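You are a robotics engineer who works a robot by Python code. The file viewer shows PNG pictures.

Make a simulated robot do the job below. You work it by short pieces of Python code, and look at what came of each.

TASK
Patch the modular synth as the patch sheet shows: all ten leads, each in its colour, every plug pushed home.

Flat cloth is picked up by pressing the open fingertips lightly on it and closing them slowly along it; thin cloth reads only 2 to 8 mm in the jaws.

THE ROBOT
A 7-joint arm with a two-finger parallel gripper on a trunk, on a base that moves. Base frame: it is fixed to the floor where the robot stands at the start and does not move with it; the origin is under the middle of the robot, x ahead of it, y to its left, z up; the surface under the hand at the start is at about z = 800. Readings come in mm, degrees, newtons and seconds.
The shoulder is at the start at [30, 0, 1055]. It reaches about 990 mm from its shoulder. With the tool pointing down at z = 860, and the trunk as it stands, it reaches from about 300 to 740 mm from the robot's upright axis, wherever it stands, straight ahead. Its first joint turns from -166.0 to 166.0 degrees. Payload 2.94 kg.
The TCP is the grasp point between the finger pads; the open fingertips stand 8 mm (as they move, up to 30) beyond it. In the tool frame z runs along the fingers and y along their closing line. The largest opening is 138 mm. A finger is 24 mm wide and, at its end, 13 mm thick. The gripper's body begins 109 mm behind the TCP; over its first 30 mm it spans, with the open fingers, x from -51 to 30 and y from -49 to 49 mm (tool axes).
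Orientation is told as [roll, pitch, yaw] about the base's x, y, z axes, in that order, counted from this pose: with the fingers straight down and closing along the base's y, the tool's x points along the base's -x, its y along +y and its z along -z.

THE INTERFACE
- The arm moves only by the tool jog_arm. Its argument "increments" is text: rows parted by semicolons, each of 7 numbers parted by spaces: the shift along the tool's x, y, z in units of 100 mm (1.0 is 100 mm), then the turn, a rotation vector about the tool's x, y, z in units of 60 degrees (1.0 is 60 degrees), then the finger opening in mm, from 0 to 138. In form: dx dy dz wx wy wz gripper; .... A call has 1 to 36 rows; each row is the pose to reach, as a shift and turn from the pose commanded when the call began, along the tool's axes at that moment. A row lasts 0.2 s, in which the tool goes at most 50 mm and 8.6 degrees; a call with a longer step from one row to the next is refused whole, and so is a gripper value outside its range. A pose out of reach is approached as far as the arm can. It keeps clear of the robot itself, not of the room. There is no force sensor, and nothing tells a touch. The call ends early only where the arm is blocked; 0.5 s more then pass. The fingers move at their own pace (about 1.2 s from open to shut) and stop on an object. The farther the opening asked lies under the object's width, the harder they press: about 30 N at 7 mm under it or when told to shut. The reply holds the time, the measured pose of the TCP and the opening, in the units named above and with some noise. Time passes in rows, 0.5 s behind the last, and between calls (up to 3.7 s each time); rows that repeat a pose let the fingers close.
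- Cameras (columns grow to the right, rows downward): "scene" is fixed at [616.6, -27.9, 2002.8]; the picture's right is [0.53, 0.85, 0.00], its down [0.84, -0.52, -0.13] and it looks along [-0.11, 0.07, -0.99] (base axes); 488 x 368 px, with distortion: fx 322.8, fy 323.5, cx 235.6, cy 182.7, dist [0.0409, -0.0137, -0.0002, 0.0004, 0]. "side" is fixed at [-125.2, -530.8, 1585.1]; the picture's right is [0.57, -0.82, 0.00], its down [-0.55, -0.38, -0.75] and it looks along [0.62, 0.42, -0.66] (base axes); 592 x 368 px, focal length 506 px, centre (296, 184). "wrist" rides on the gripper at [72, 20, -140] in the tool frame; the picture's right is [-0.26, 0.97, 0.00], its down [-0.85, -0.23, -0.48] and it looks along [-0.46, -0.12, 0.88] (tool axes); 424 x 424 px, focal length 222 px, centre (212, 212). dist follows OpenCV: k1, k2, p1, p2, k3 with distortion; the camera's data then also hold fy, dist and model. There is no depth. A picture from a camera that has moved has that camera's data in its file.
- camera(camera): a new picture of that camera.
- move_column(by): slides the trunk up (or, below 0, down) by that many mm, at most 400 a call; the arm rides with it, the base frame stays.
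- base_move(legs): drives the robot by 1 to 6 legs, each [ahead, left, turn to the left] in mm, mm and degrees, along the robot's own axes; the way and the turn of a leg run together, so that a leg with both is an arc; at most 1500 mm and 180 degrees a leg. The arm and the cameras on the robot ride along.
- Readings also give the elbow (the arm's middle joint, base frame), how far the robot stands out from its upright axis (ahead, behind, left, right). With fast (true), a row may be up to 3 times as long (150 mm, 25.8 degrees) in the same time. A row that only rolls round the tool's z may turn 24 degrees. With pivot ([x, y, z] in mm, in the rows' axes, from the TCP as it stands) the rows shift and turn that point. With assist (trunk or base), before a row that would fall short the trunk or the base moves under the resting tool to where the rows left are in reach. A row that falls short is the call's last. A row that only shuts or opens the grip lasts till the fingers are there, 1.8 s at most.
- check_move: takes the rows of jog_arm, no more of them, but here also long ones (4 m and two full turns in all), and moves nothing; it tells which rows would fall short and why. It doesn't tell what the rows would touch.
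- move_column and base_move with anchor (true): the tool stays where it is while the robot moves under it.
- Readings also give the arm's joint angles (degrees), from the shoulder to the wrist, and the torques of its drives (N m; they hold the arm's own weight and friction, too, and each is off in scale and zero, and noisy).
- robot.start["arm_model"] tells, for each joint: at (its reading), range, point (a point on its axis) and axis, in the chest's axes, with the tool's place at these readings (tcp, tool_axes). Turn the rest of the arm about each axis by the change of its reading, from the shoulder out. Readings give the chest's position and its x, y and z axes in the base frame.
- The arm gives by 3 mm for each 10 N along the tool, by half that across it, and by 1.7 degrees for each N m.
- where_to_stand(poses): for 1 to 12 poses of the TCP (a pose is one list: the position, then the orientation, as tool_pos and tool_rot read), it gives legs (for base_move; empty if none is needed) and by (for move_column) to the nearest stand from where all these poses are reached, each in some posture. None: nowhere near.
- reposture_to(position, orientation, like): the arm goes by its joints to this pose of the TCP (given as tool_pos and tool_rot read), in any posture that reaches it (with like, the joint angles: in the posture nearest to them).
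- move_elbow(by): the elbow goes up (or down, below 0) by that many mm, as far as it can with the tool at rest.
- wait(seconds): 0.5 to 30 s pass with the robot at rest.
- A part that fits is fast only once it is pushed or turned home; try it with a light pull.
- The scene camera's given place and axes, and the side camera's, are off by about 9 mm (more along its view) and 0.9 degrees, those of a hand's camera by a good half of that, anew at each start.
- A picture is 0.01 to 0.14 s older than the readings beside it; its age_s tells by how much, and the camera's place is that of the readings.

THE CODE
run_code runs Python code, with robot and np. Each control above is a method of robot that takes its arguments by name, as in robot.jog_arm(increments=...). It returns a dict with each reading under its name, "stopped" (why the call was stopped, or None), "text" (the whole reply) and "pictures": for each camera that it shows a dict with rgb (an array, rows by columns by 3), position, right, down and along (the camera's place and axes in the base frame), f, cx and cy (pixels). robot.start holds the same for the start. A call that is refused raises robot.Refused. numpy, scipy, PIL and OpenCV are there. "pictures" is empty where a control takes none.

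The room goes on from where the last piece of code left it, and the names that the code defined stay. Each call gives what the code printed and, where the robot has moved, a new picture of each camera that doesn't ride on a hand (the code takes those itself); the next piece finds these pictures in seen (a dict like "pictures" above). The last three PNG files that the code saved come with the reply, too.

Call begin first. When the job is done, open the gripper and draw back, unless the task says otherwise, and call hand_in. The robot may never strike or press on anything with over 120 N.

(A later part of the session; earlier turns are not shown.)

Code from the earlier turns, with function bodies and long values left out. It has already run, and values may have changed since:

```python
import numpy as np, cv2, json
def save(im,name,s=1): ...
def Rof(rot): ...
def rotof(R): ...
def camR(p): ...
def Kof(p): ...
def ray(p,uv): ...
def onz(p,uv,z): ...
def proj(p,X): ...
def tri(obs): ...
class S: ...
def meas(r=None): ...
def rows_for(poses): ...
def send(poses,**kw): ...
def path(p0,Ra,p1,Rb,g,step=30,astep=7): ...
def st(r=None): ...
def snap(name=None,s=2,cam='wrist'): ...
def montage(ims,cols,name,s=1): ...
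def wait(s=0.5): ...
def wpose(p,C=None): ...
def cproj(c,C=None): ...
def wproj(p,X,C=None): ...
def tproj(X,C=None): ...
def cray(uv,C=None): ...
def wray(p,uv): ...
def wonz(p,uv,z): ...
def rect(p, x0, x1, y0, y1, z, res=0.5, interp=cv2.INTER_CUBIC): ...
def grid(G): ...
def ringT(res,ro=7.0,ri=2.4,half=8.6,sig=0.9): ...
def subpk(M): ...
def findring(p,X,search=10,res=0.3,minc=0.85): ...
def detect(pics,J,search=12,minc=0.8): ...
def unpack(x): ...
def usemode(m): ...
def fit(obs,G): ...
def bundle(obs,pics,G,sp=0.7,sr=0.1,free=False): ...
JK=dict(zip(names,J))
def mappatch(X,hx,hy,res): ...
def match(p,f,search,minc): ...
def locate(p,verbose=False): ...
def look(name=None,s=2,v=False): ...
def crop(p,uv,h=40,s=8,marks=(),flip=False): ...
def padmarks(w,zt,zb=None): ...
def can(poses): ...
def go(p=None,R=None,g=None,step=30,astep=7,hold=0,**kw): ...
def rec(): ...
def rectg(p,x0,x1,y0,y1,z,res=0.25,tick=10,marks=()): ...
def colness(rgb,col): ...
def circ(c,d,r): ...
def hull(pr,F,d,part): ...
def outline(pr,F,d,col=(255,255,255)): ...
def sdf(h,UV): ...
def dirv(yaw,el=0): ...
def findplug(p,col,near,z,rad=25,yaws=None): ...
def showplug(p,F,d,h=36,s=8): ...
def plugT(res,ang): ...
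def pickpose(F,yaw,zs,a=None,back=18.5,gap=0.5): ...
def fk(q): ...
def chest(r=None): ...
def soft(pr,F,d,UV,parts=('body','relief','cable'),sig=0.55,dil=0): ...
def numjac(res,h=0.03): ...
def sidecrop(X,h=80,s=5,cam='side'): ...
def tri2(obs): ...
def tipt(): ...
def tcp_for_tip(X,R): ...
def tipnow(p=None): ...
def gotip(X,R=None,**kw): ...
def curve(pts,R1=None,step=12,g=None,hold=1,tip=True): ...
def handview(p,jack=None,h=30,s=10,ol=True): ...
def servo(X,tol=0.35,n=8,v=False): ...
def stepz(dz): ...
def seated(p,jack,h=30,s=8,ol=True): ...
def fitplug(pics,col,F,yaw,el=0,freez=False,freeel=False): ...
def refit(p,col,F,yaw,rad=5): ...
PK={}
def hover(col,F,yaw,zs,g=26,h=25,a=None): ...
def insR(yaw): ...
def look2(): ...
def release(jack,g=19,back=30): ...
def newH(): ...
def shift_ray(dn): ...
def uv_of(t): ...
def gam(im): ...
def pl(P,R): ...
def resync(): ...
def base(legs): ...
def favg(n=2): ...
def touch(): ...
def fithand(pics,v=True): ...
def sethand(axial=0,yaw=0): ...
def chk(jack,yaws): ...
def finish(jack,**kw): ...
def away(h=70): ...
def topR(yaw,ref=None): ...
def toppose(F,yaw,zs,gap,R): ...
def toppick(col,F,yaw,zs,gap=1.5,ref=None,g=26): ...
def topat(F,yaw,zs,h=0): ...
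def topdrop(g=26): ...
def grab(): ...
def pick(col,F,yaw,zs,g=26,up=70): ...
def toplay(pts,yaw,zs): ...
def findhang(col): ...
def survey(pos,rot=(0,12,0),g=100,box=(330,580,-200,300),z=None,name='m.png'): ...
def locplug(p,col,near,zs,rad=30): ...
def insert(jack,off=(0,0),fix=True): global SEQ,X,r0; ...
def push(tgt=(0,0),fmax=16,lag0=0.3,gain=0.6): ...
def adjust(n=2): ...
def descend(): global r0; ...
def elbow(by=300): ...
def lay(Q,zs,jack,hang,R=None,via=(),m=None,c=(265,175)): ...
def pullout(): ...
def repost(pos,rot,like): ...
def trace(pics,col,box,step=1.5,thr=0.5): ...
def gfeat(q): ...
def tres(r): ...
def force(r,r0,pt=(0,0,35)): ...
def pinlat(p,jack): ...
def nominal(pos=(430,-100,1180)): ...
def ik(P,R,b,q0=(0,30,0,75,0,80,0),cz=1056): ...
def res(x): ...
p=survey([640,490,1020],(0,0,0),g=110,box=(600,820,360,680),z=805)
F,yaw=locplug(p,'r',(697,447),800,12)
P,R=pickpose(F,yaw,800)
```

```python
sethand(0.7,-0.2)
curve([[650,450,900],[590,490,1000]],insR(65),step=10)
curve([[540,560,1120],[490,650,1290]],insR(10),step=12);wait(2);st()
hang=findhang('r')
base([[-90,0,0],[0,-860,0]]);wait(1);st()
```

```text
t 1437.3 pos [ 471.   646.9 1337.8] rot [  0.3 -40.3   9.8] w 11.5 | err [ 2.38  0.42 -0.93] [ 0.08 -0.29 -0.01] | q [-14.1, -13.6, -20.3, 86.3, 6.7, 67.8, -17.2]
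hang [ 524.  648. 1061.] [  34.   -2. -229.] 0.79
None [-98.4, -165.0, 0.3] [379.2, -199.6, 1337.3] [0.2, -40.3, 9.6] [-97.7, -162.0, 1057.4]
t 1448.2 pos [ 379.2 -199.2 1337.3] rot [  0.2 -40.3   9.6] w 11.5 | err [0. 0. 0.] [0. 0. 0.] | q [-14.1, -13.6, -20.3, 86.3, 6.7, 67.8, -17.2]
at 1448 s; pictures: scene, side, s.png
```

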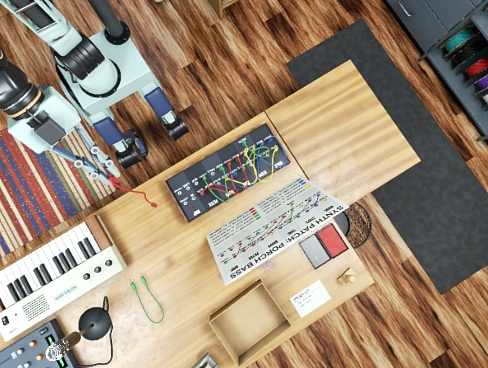

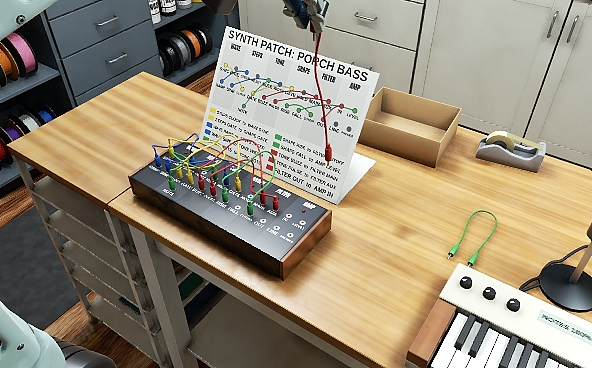

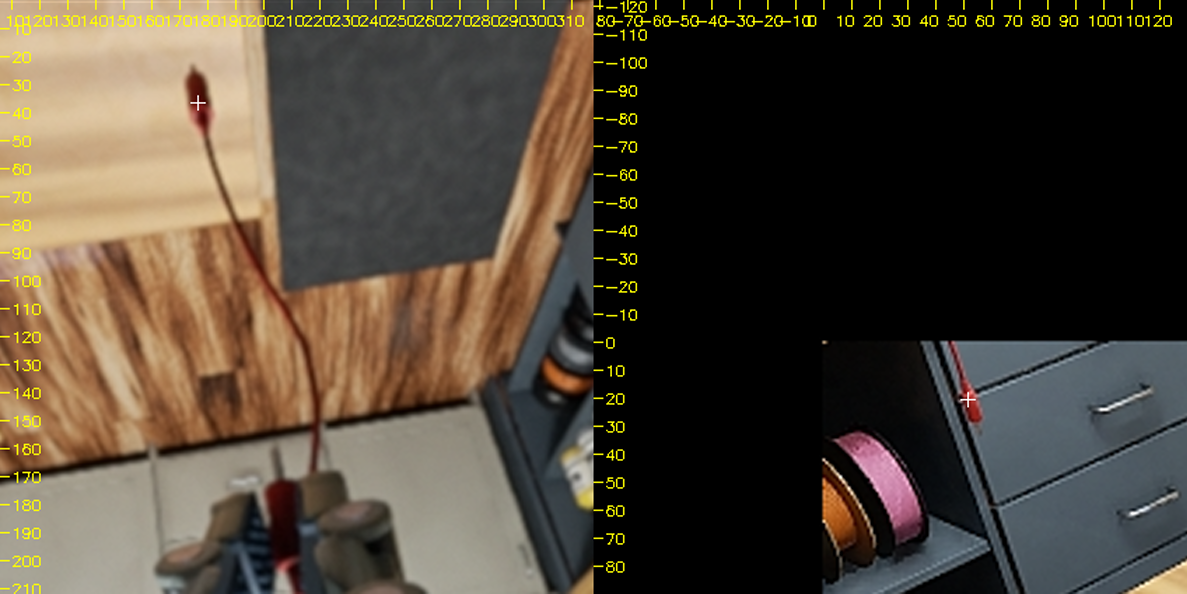

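```python
chk('B9',[0,10,25])
gotip([408,-340,1110],insR(5),step=10);wait(4);hang=findhang('r');st()
def lay2(Q,zs,jack,hang,R,via,m,c=(330,230)):
    off=hang-tipnow();X=JK[jack];p0=np.array([Q[0]-off[0],Q[1]-off[1],zs-off[2]+24]);ss=[]
    m=np.array(m,float);m/=np.linalg.norm(m)
    curve([p0+[0,0,12]],step=7);wait(3)
    for q in([p0+15*m+[0,0,-10],p0+40*m+[0,0,-35]],[p0+65*m+[0,0,-75]]):
        curve(q,step=7);wait(0.5);ss.append(snap(cam='side'))
    curve([*via,X+[0,0,22]],R,step=8);p=look(v=True);st();ss.append(snap(cam='side'))
    save(p['rgb'],'w.png',2);save(gam(handview(p,jack)),'c.png');montage([crop(s,c,100,3) for s in ss],3,'s.png',1);return p
```

```text
B9 0 every row is in reach
B9 10 every row is in reach
B9 25 every row is in reach
hang [ 442. -346.  884.] [  34.   -6. -226.] 0.90
t 1461.6 pos [ 387.7 -343.8 1157.6] rot [  0.2 -39.9   5. ] w 11.5 | err [ 1.31 -2.16 -1.13] [-0.06  0.1   0.13] | q [-12.8, -8.7, -42.9, 110.2, 23.7, 45.3, -48.5]
at 1462 s; pictures: scene, side, s.png
```

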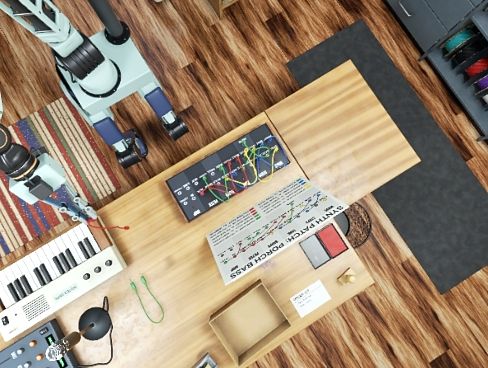

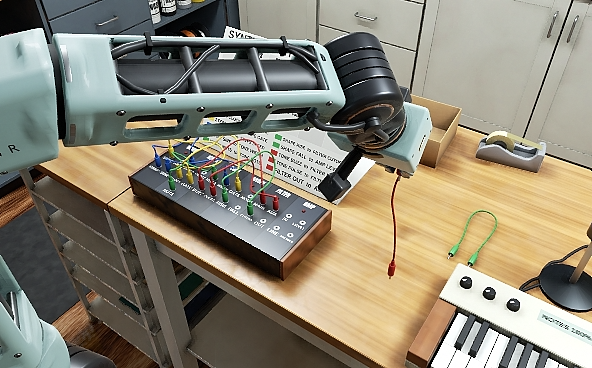

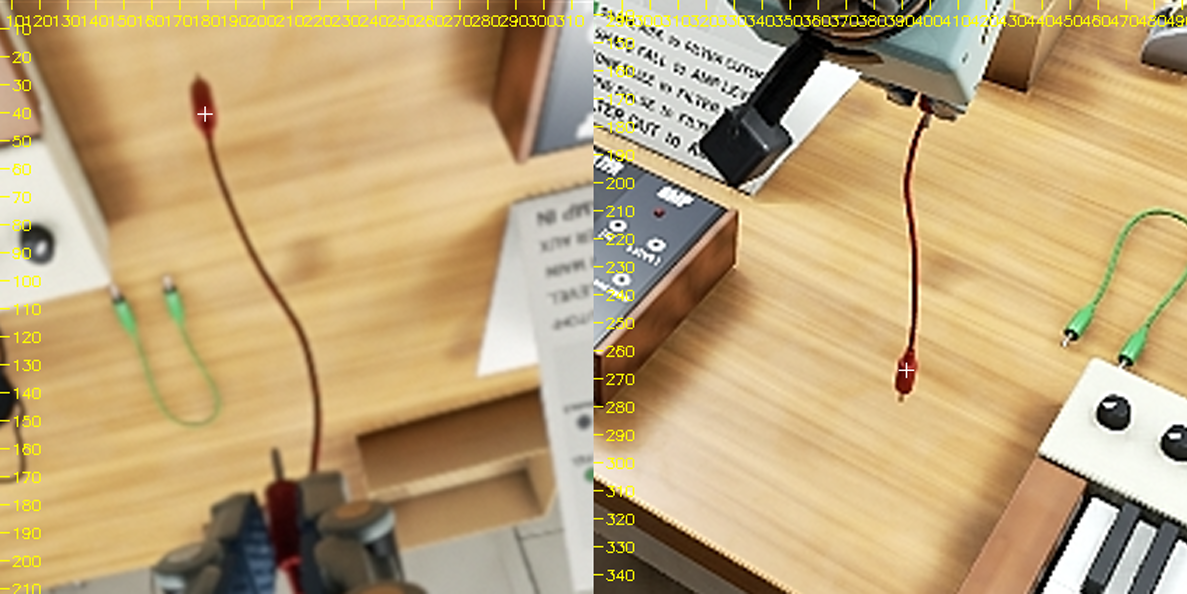

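```python
p=lay2((450,-350),800,'B9',hang,insR(8),[[418,-200,925],[420,-125,895],[421,-90,885]],(0,1,0))
```

```text
locate n 33 res 0.10 corr [-0.86  0.53 -0.67 -0.04  0.   -0.04]
t 1478.8 pos [402.7 -69.9 929.8] rot [  0.4 -40.2   7.6] w 11.5 | err [ 1.36 -0.34  1.1 ] [ 0.13 -0.18 -0.14] | q [-59.2, 11.1, -49.3, 138.8, 142.6, 8.1, -135.2]
at 1479 s; pictures: scene, side, w.png, c.png, s.png
```

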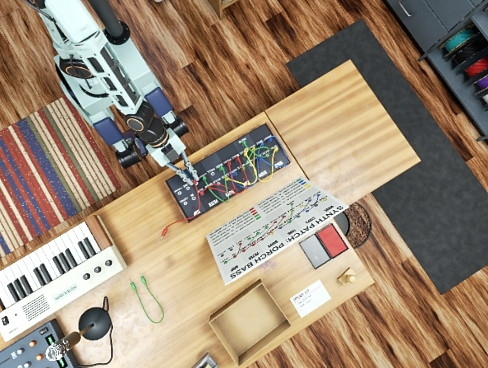

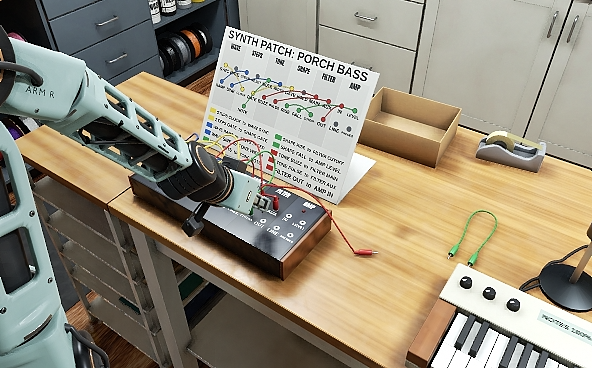

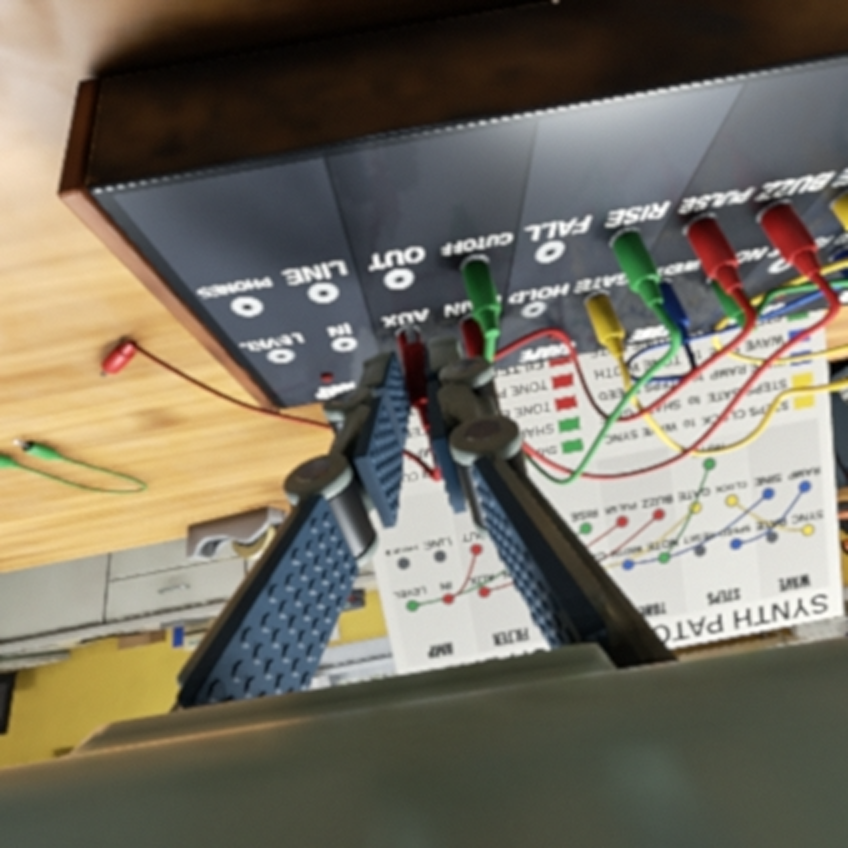

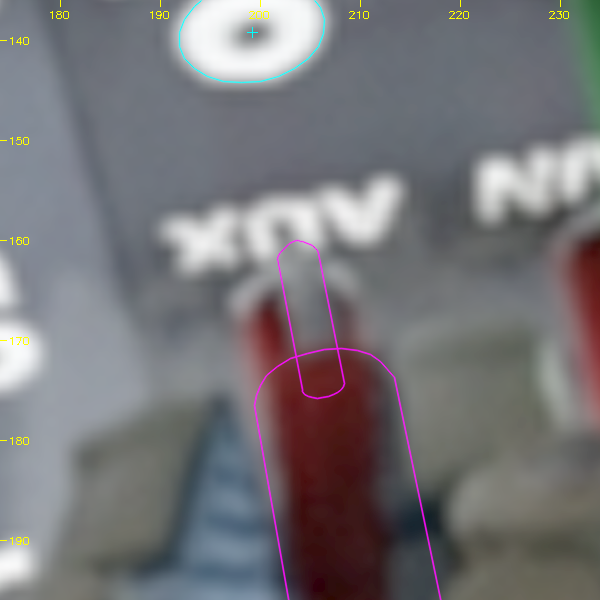

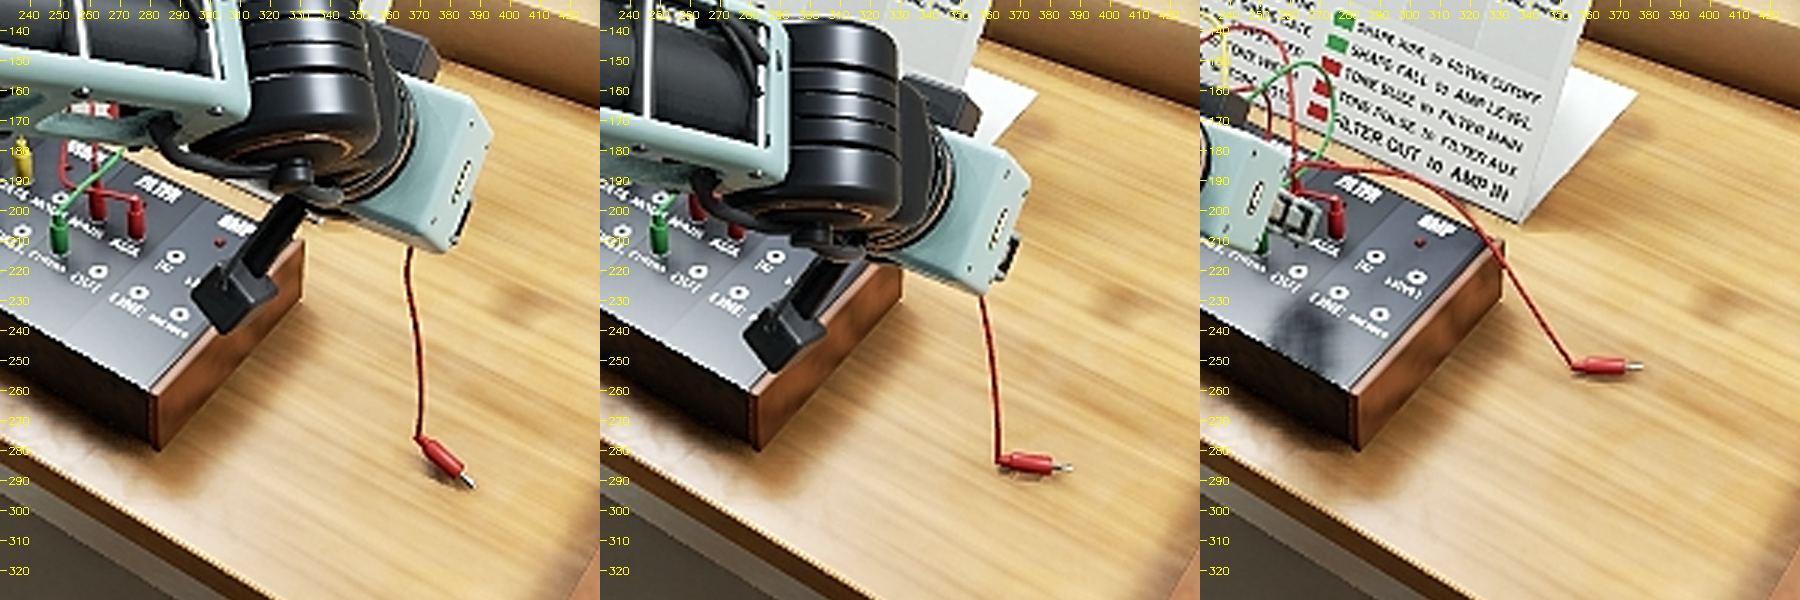

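```python
X=JK['B9'];ok,t=can([(tcp_for_tip(X+[0,0,z],S.R),S.R,0) for z in (10,0,-10,-24)]+[(tcp_for_tip(X+[0,0,-14],S.R)-30*S.R[:,2],S.R,19)]);print(t)
if ok: print(finish('B9'));st()
```

```text
every row is in reach
pin lateral 0.37 dip 134 [-0.09 -0.01  1.74] n 29
after fix (np.float64(-0.06607177979120141), np.float64(133.72221565246582)) [-0.09  0.41  1.75]
entry [[-0.1, 0.4, 0.2, -1.4, -0.7], [-0.2, 0.4, 0.1, -3.4, -0.1], [0.3, 0.2, -1.8, -2.6, -1.1], [0.3, 0.2, -2.3, -1.2, -0.9], [0.2, 0.3, -2.8, -0.9, -0.6]]
u 0.3 0.3 0.3 0.3 0.3 0.3 0.3 0.3 0.3 0.4 0.3 0.2 0.2 0.3 0.3 0.3 0.3 0.3 0.5
v 0.2 0.2 0.2 0.2 0.2 0.2 0.2 0.2 0.2 0.2 0.2 0.2 0.2 0.2 0.2 0.2 0.2 0.2 0.3
depth -4.3 -4.3 -6.0 -6.4 -6.4 -7.4 -7.8 -8.4 -8.5 -9.3 -9.7 -12.8 -12.9 -13.6 -13.7 -13.6 -13.6 -13.7 -13.7
Fz -1 -2 1 1 1 -0 4 4 6 6 10 7 6 3 8 14 14 12 21
last [  0.47   0.25 -13.67  -3.35   0.97  20.78   7.58] w 11.5 OK
after release F [-0.74 -0.24  1.66]
True
t 1494.3 pos [383.1 -73.4 915.8] rot [  0.4 -40.3   7.8] w 18.9 | err [1.1  0.2  1.57] [ 0.15 -0.28  0.06] | q [-67.5, 13.4, -58.1, 142.7, 144.4, 12.8, -135.8]
at 1494 s; pictures: scene, side, c.png, w.png
```

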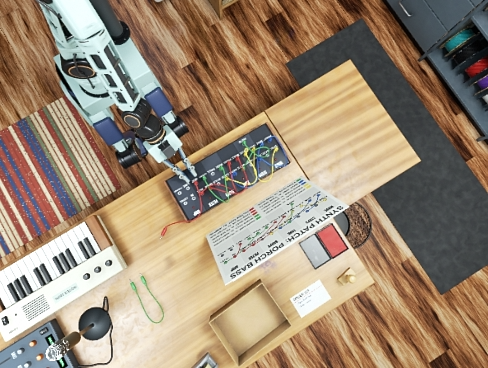

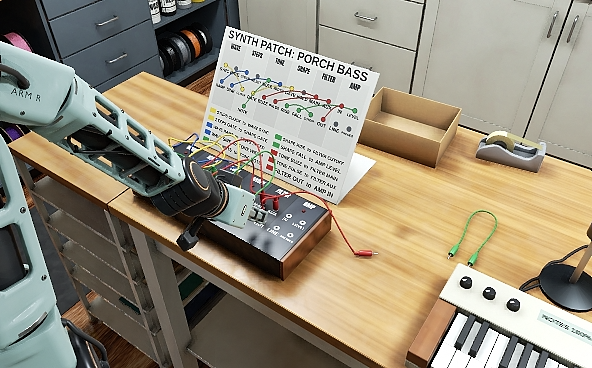

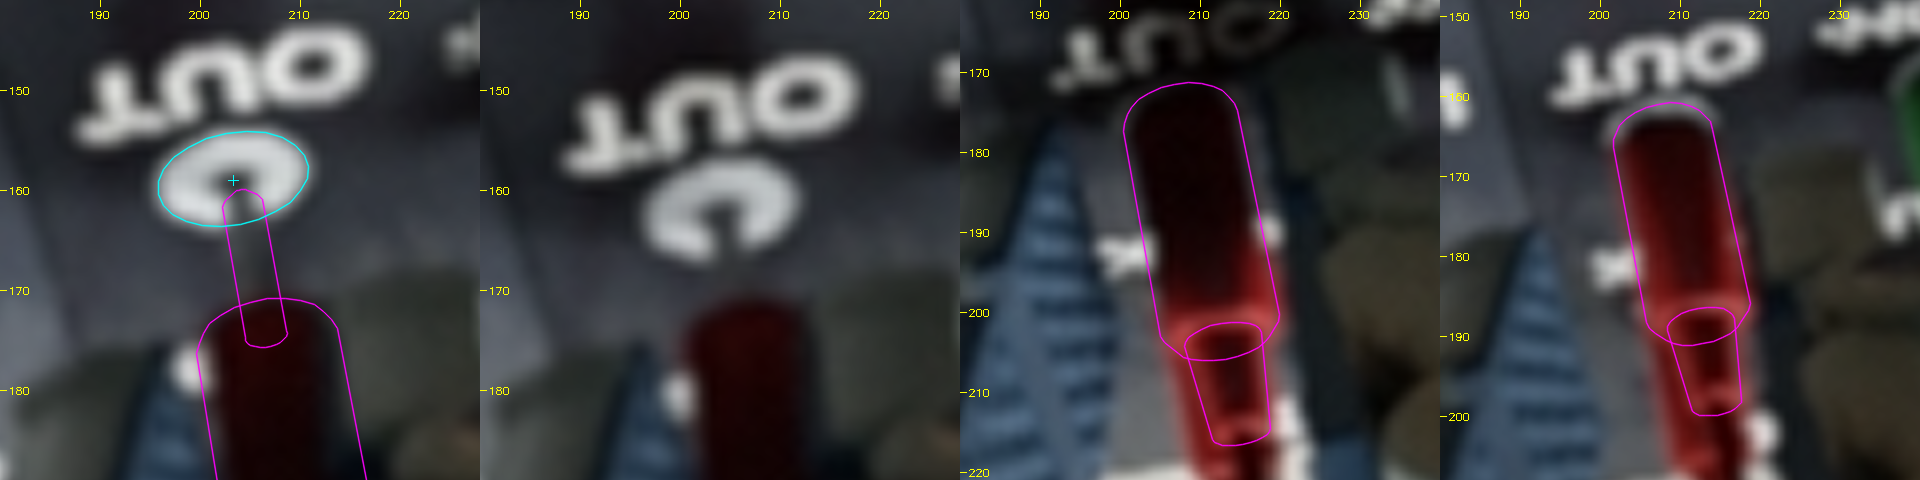

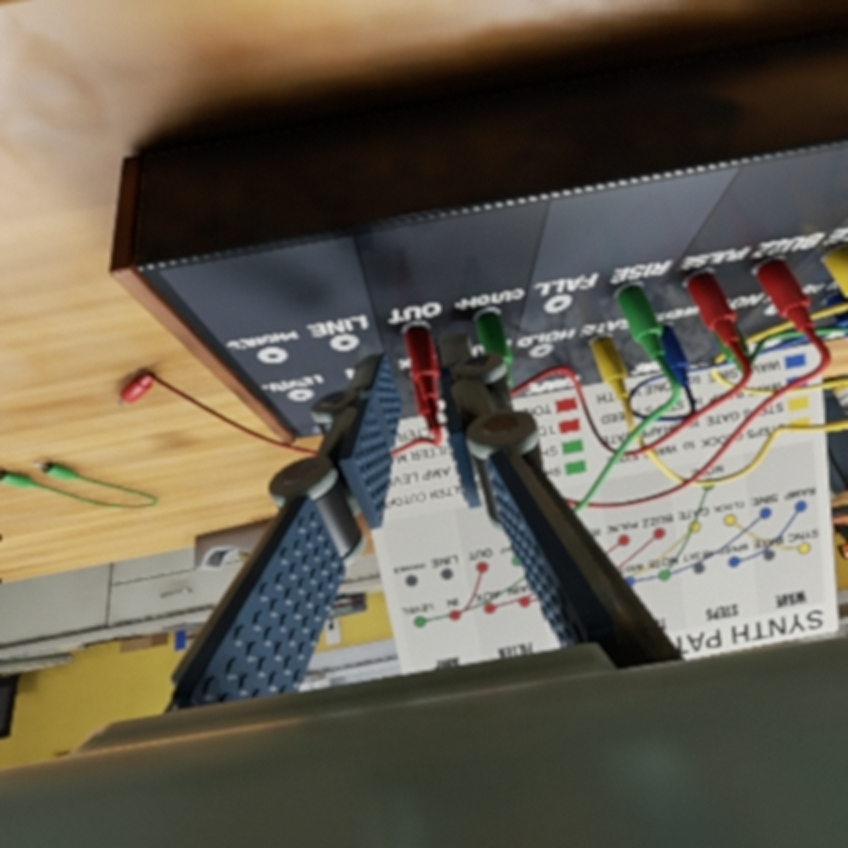

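```python
go(S.p+[-5,0,140],step=15);st();go([400,-130,1200],[0,-35,5]);st()
def unflip():
    q=S.last['joint angles']
    if abs(q[4])>100 or q[5]<0:
        c=chest()[0];repost((c[0]+670,c[1],1350),[0,-75,0],[0,0,0,95,0,10,0]);go([c[0]+530,c[1],1200],[0,0,0])
unflip();nominal((430,-200,1180))
p=survey([470,-240,1030],(0,5,0),g=125,box=(360,660,-420,-20),z=805)
F,yaw=locplug(p,'r',(490,-270),800,30)
save(sidecrop([470,-200,850],70,6),'s.png');st()
```

```text
t 1498.0 pos [ 378.   -72.2 1054.6] rot [  0.3 -40.2   7.7] w 18.9 | err [1.   1.4  0.37] [ 0.06 -0.19 -0.11] | q [-107.5, 39.0, -117.4, 132.8, 70.7, 43.3, -56.5]
t 1499.7 pos [ 399.4 -131.9 1201.8] rot [ -0.3 -34.8   4.9] w 18.9 | err [-0.6 -1.9  1.8] [-0.26  0.18 -0.27] | q [-94.8, 34.4, -124.7, 105.7, 49.7, 67.4, -40.8]
t 1504.0 pos [ 430.4 -199.5 1180.9] rot [0.  0.2 0. ] w 25.6 | err [0.4 0.5 0.9] [0.  0.2 0. ] | q [2.6, 19.9, -2.8, 64.3, 1.0, 95.9, -5.1]
None
locate n 18 res 0.11 corr [-0.    1.14  0.25  0.07  0.03 -0.03]
plug [ 511.89 -270.46  805.9 ] yaw -55.5 score 0.66 rms 0.12
t 1505.9 pos [ 469.6 -240.3 1028.1] rot [-0.1  5.   0.2] w 124.8 | err [-0.4 -0.3 -1.9] [-0.1  -0.    0.21] | q [7.7, 31.6, -0.4, 71.5, -0.6, 81.9, -8.0]
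at 1506 s; pictures: scene, side, m.png, s.png
```

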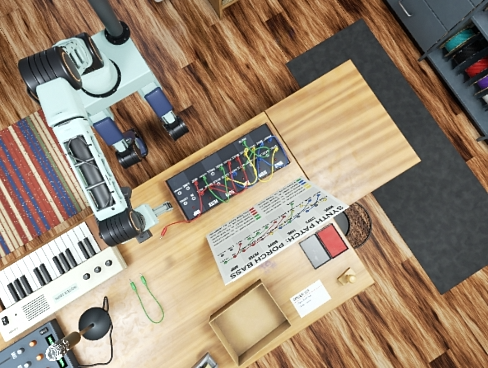

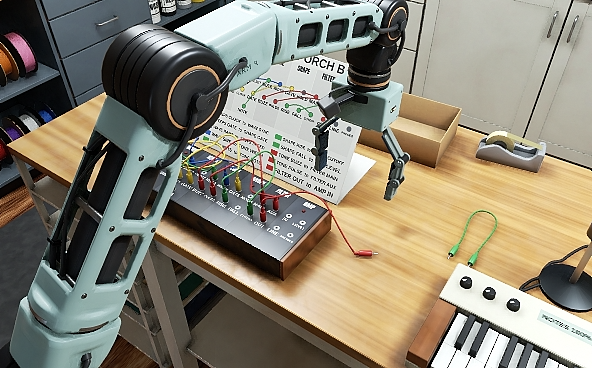

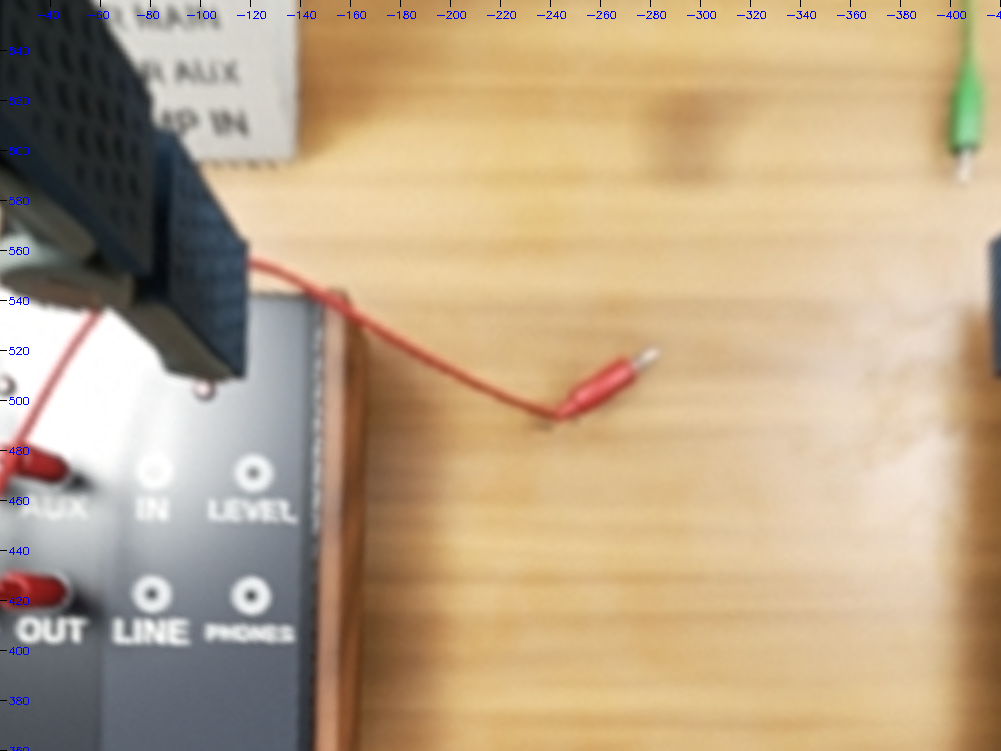

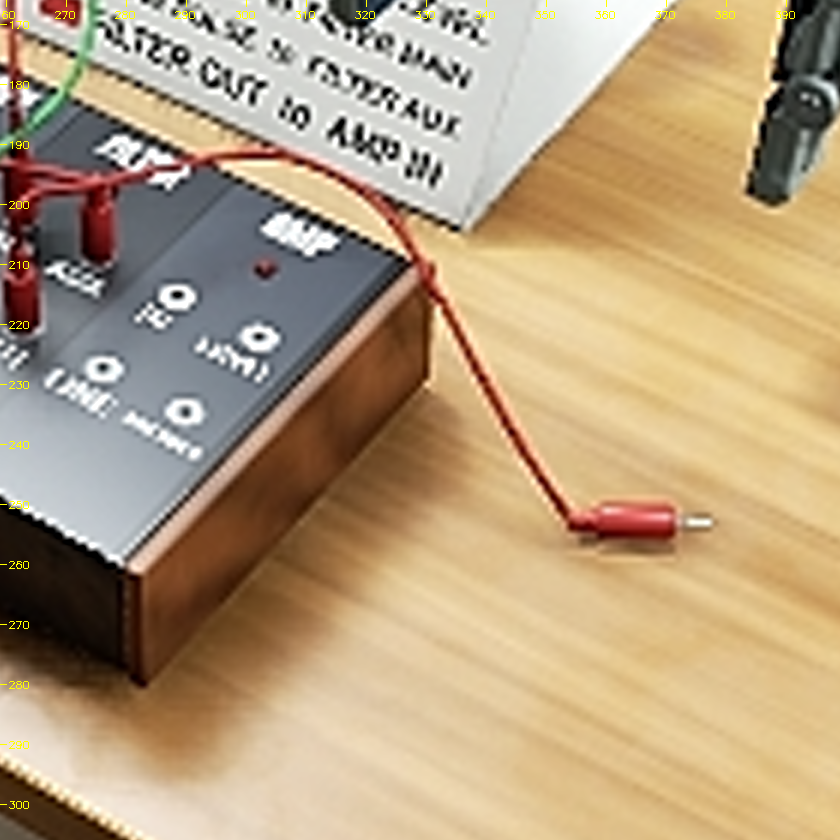

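```python
A=45;BACK=20
P,R=pickpose(F,yaw,800,back=BACK+0.7)
for c in ([-51,49,-109],[-51,-49,-109],[-51,49,-139],[-51,-49,-139]): print(P+R@np.array(c))
go([470,-240,1060],[0,15,60],g=26);print(can([(P+[0,0,90],R,26),(P,R,26)]))
go(P+[0,0,90],R);p=hover('r',F,yaw,800);st()
save(sidecrop([450,-180,860],70,6),'s.png');save(crop(p,(208,188),70,5,outline(lambda X:wproj(p,X),PK['F'],dirv(PK['yaw']),(255,0,255))),'c.png')
```

```text
[ 388.42 -177.53  869.8 ]
[ 469.14 -121.96  869.8 ]
[ 376.39 -160.06  891.01]
[ 457.11 -104.48  891.01]
(True, 'every row is in reach')
hover [ 511.64 -271.41  805.9 ] yaw -56.6 score 0.74 rms 0.17 None vis-cmd [-1.69  0.14 -0.68]
t 1512.2 pos [ 492.5 -244.6  853.1] rot [  0.3  44.8 124.7] w 25.2 | err [-1.69  0.14 -0.68] [ 0.04  0.29 -0.06] | q [-9.4, 36.7, 0.0, 111.1, -78.9, 40.7, -48.0]
at 1512 s; pictures: scene, side, s.png, c.png
```

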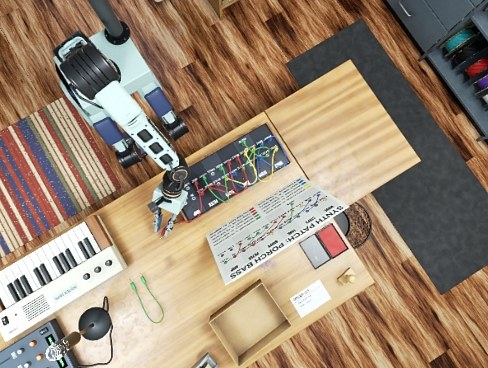

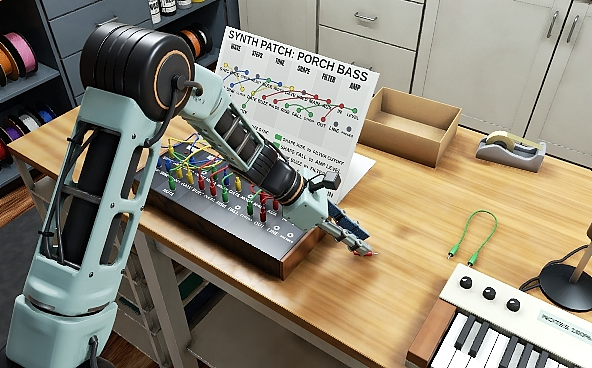

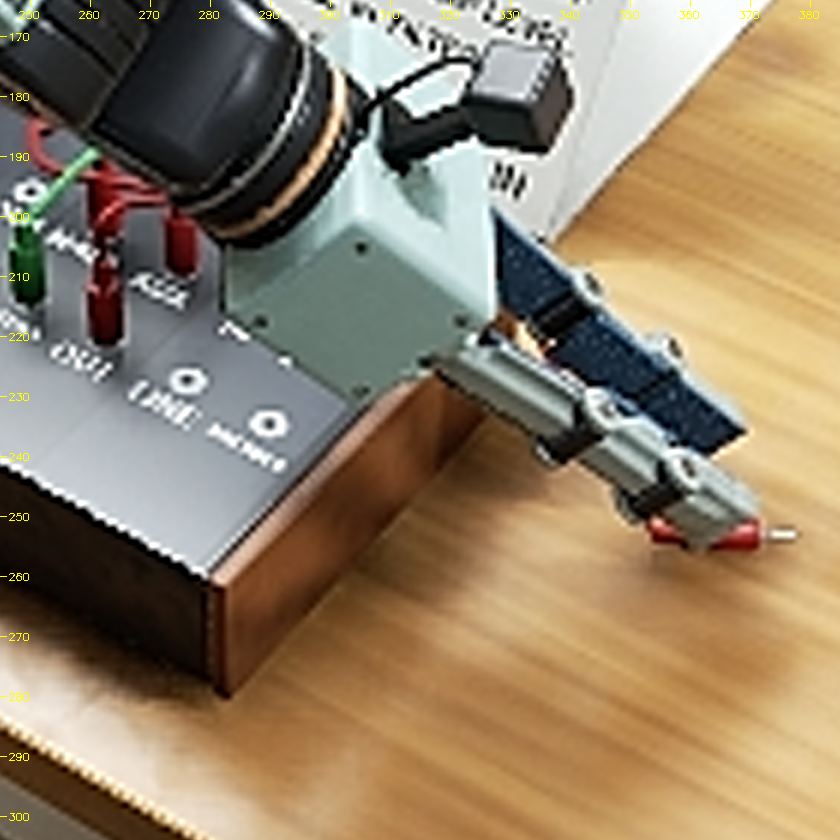

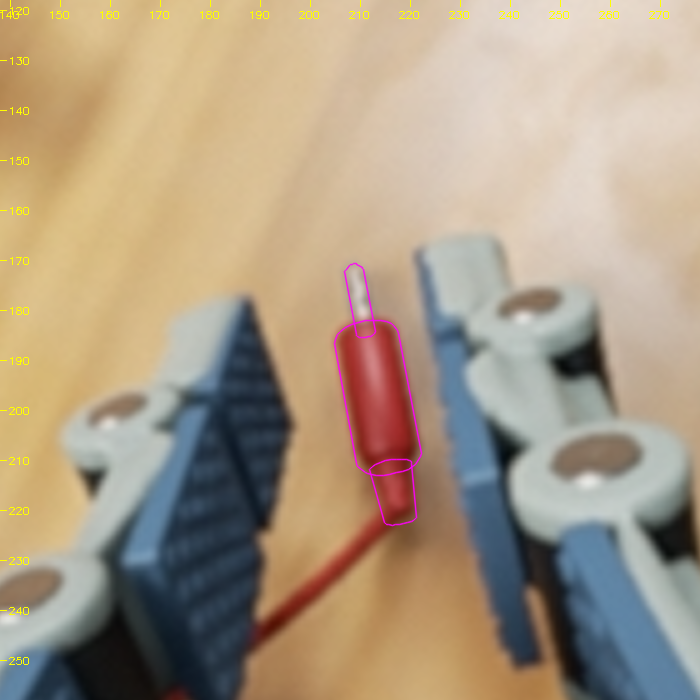

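```python
descend();grab();st()
```

```text
touch 4: corner-zs -0.31 Ft [ 8.15  0.05 40.46] dt [ 0.71 -0.01  0.71] back 21.7 score 0.76 rms 0.19 F [-1.37 -0.6   3.7 ] loc None
touch 4: corner-zs 1.02 Ft [ 6.58 -0.17 38.94] dt [ 0.71 -0.01  0.71] back 19.5 score 0.76 rms 0.18 F [-0.33  0.21  3.02] loc None
width 11.9 F [ 0.13  0.16 -0.12]
hand fit: axial -0.54 yaw -0.67 tip y -0.70 rms 0.74
t 1524.9 pos [ 495.4 -244.2  846.2] rot [  0.   45.  123.6] w 11.9 | err [ 0.57  0.71 -2.03] [-0.    0.   -0.01] | q [-9.7, 38.1, -0.3, 110.0, -78.4, 41.1, -47.2]
at 1525 s; pictures: scene, side, c.png
```

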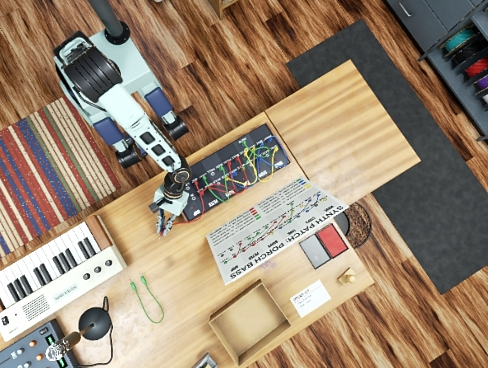

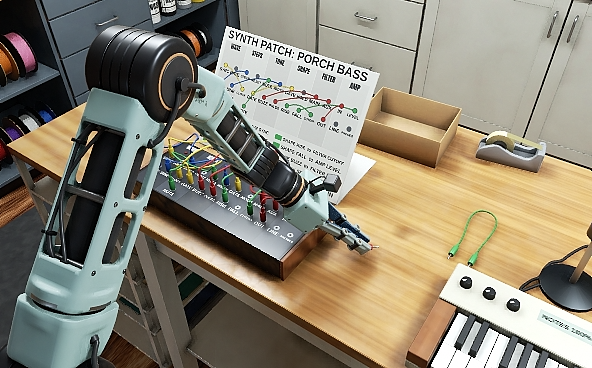

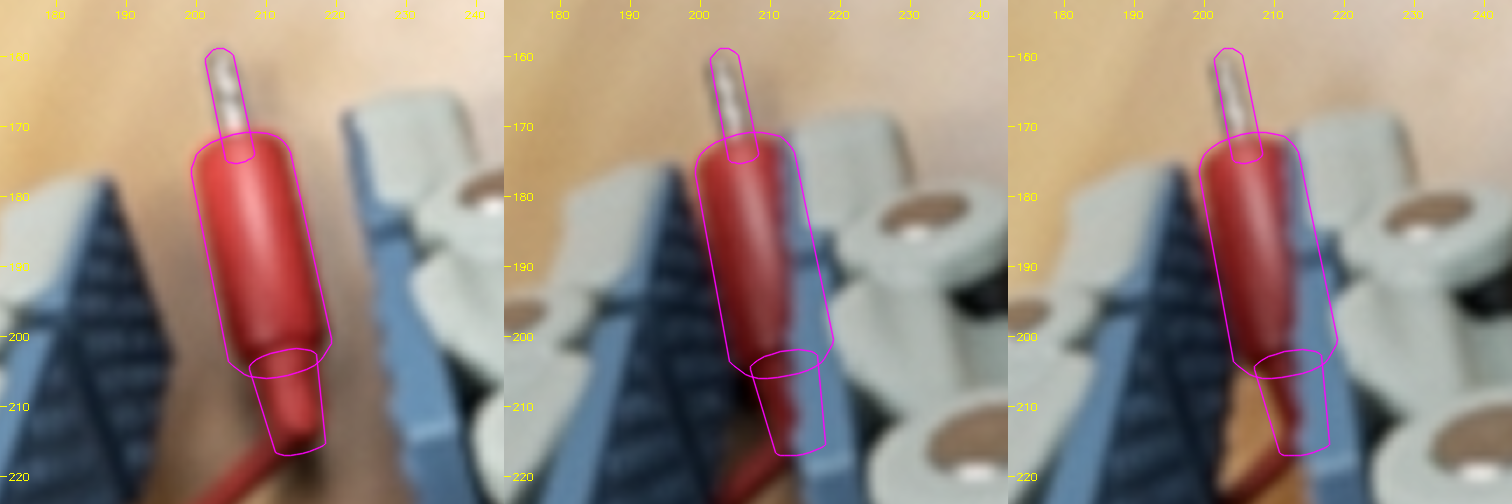

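```python
sethand(-0.6,0.2);X=JK['A10'];ss=[]
curve([[510,-262,880]],step=6)
curve([[500,-235,915],[485,-195,930]],insR(70),step=5);chk('A10',[40,55,70]);ss.append(snap())
curve([[472,-140,930],[466,-108,910],X+[0,0,22]],insR(60),step=6);wait(0.5)
p=look(v=True);st();save(p['rgb'],'w.png',2);save(gam(handview(p,'A10')),'c.png');montage([sidecrop([470,-100,880],60,6),sidecrop([470,-100,880],40,9,'scene')],2,'s.png')
```

```text
A10 40 every row is in reach
A10 55 every row is in reach
A10 70 every row is in reach
locate n 19 res 0.08 corr [ 0.38 -0.18 -1.01  0.01 -0.02  0.01]
t 1536.9 pos [ 451.7 -121.1  925.6] rot [ -0.2 -45.   60.3] w 11.9 | err [-0.72  0.02  0.05] [0.03 0.05 0.16] | q [49.6, 32.7, 40.6, 113.5, 41.7, 35.5, -109.6]
at 1537 s; pictures: scene, side, w.png, c.png, s.png
```

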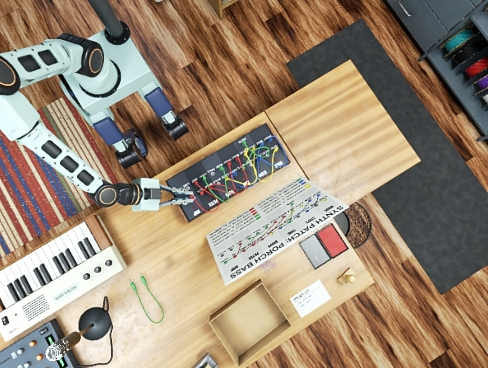

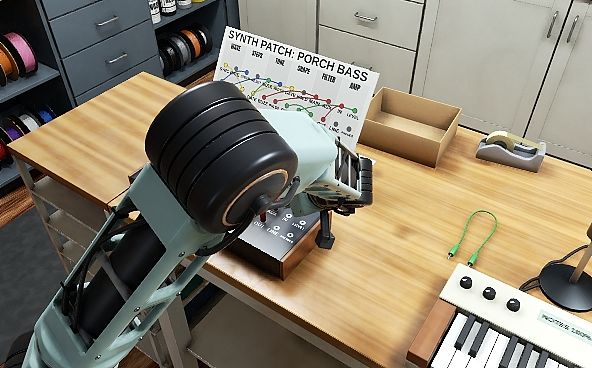

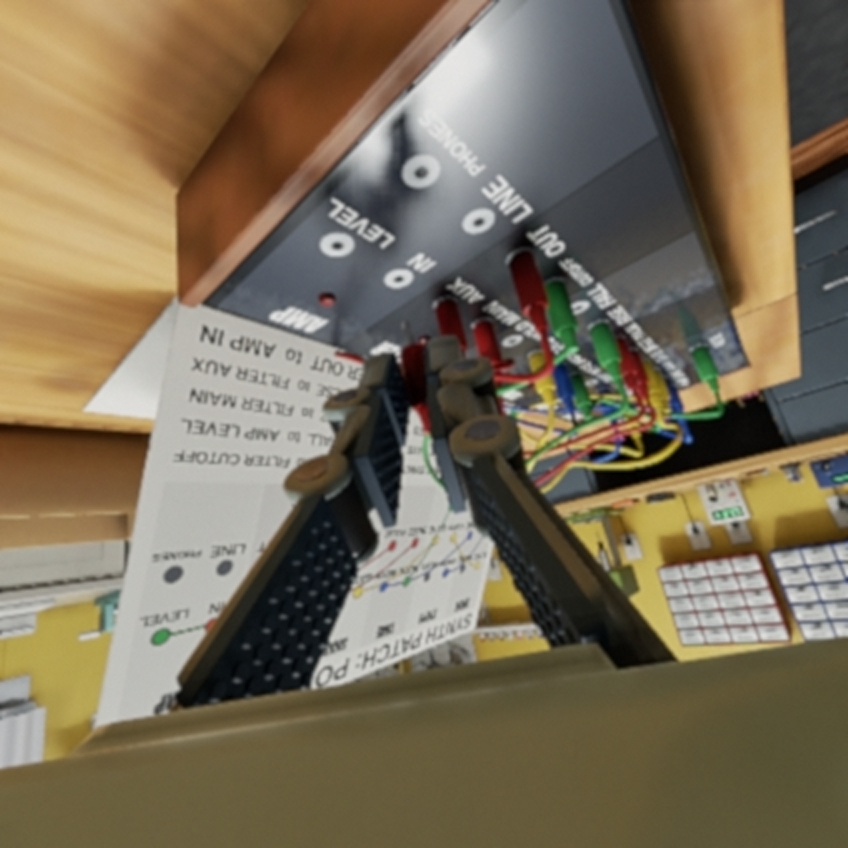

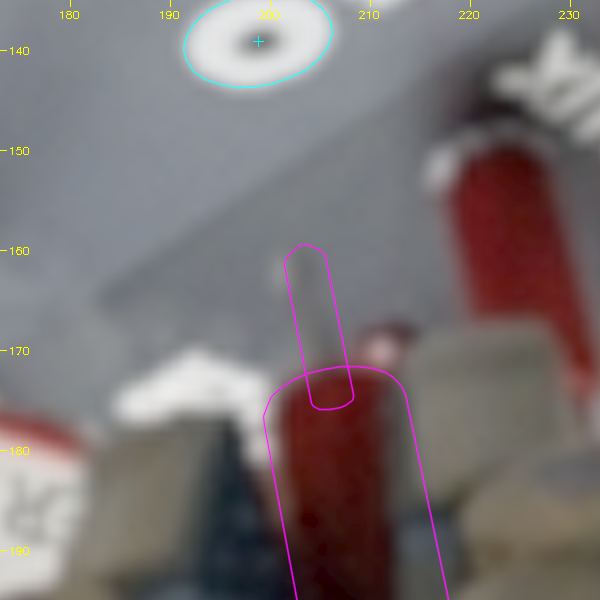

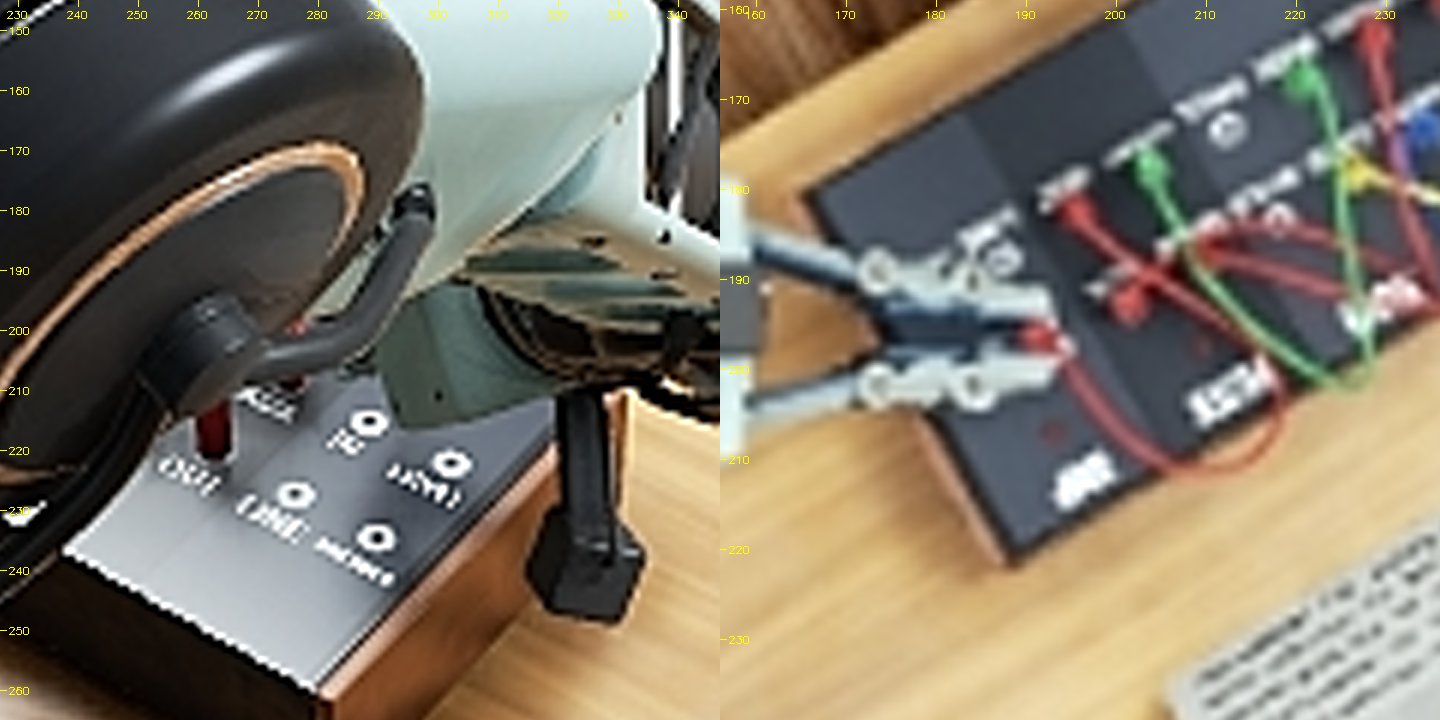

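```python
print(finish('A10'));st()
```

```text
pin lateral -0.46 dip 118 [ 0.25 -0.22  2.14] n 21
after fix (np.float64(0.024187215542704178), np.float64(131.34694205390082)) [-0.41  0.11  2.1 ]
entry [[-0.3, 1.0, 0.3, 0.5, -0.0], [-0.3, -0.4, -0.8, 0.3, -0.3], [-0.3, -0.2, -0.7, 0.1, 0.6], [-0.7, -0.2, -1.0, 2.7, 1.1], [-0.1, 0.2, -2.3, 0.8, 0.6], [-0.1, 0.2, -2.7, 2.4, 1.0]]
u -0.2 -0.1 -0.0 -0.0 -0.1 -0.1 -0.1 -0.1 -0.1 -0.1 -0.1 -0.1 0.0 0.1 0.1 0.1
v 0.2 0.2 0.1 0.1 0.1 0.1 0.1 0.1 0.1 0.0 -0.0 -0.0 -0.1 -0.2 -0.2 -0.2
depth -3.0 -4.0 -6.5 -6.5 -7.0 -7.4 -8.4 -9.0 -9.3 -11.3 -12.4 -12.5 -13.4 -13.5 -13.5 -13.5
Fz 3 4 3 3 5 5 9 10 11 9 8 8 10 12 14 17
last [  0.14  -0.23 -13.53  -2.89   0.88  17.15   6.17] w 11.9 OK
after release F [ 0.51  0.31 -0.76]
True
t 1552.4 pos [ 441.4 -140.2  910.7] rot [ -0.2 -45.1  60.3] w 18.9 | err [-0.35 -0.69 -0.69] [0.12 0.   0.16] | q [52.6, 34.2, 40.9, 114.8, 41.3, 35.3, -112.6]
at 1552 s; pictures: scene, side, c.png, w.png
```

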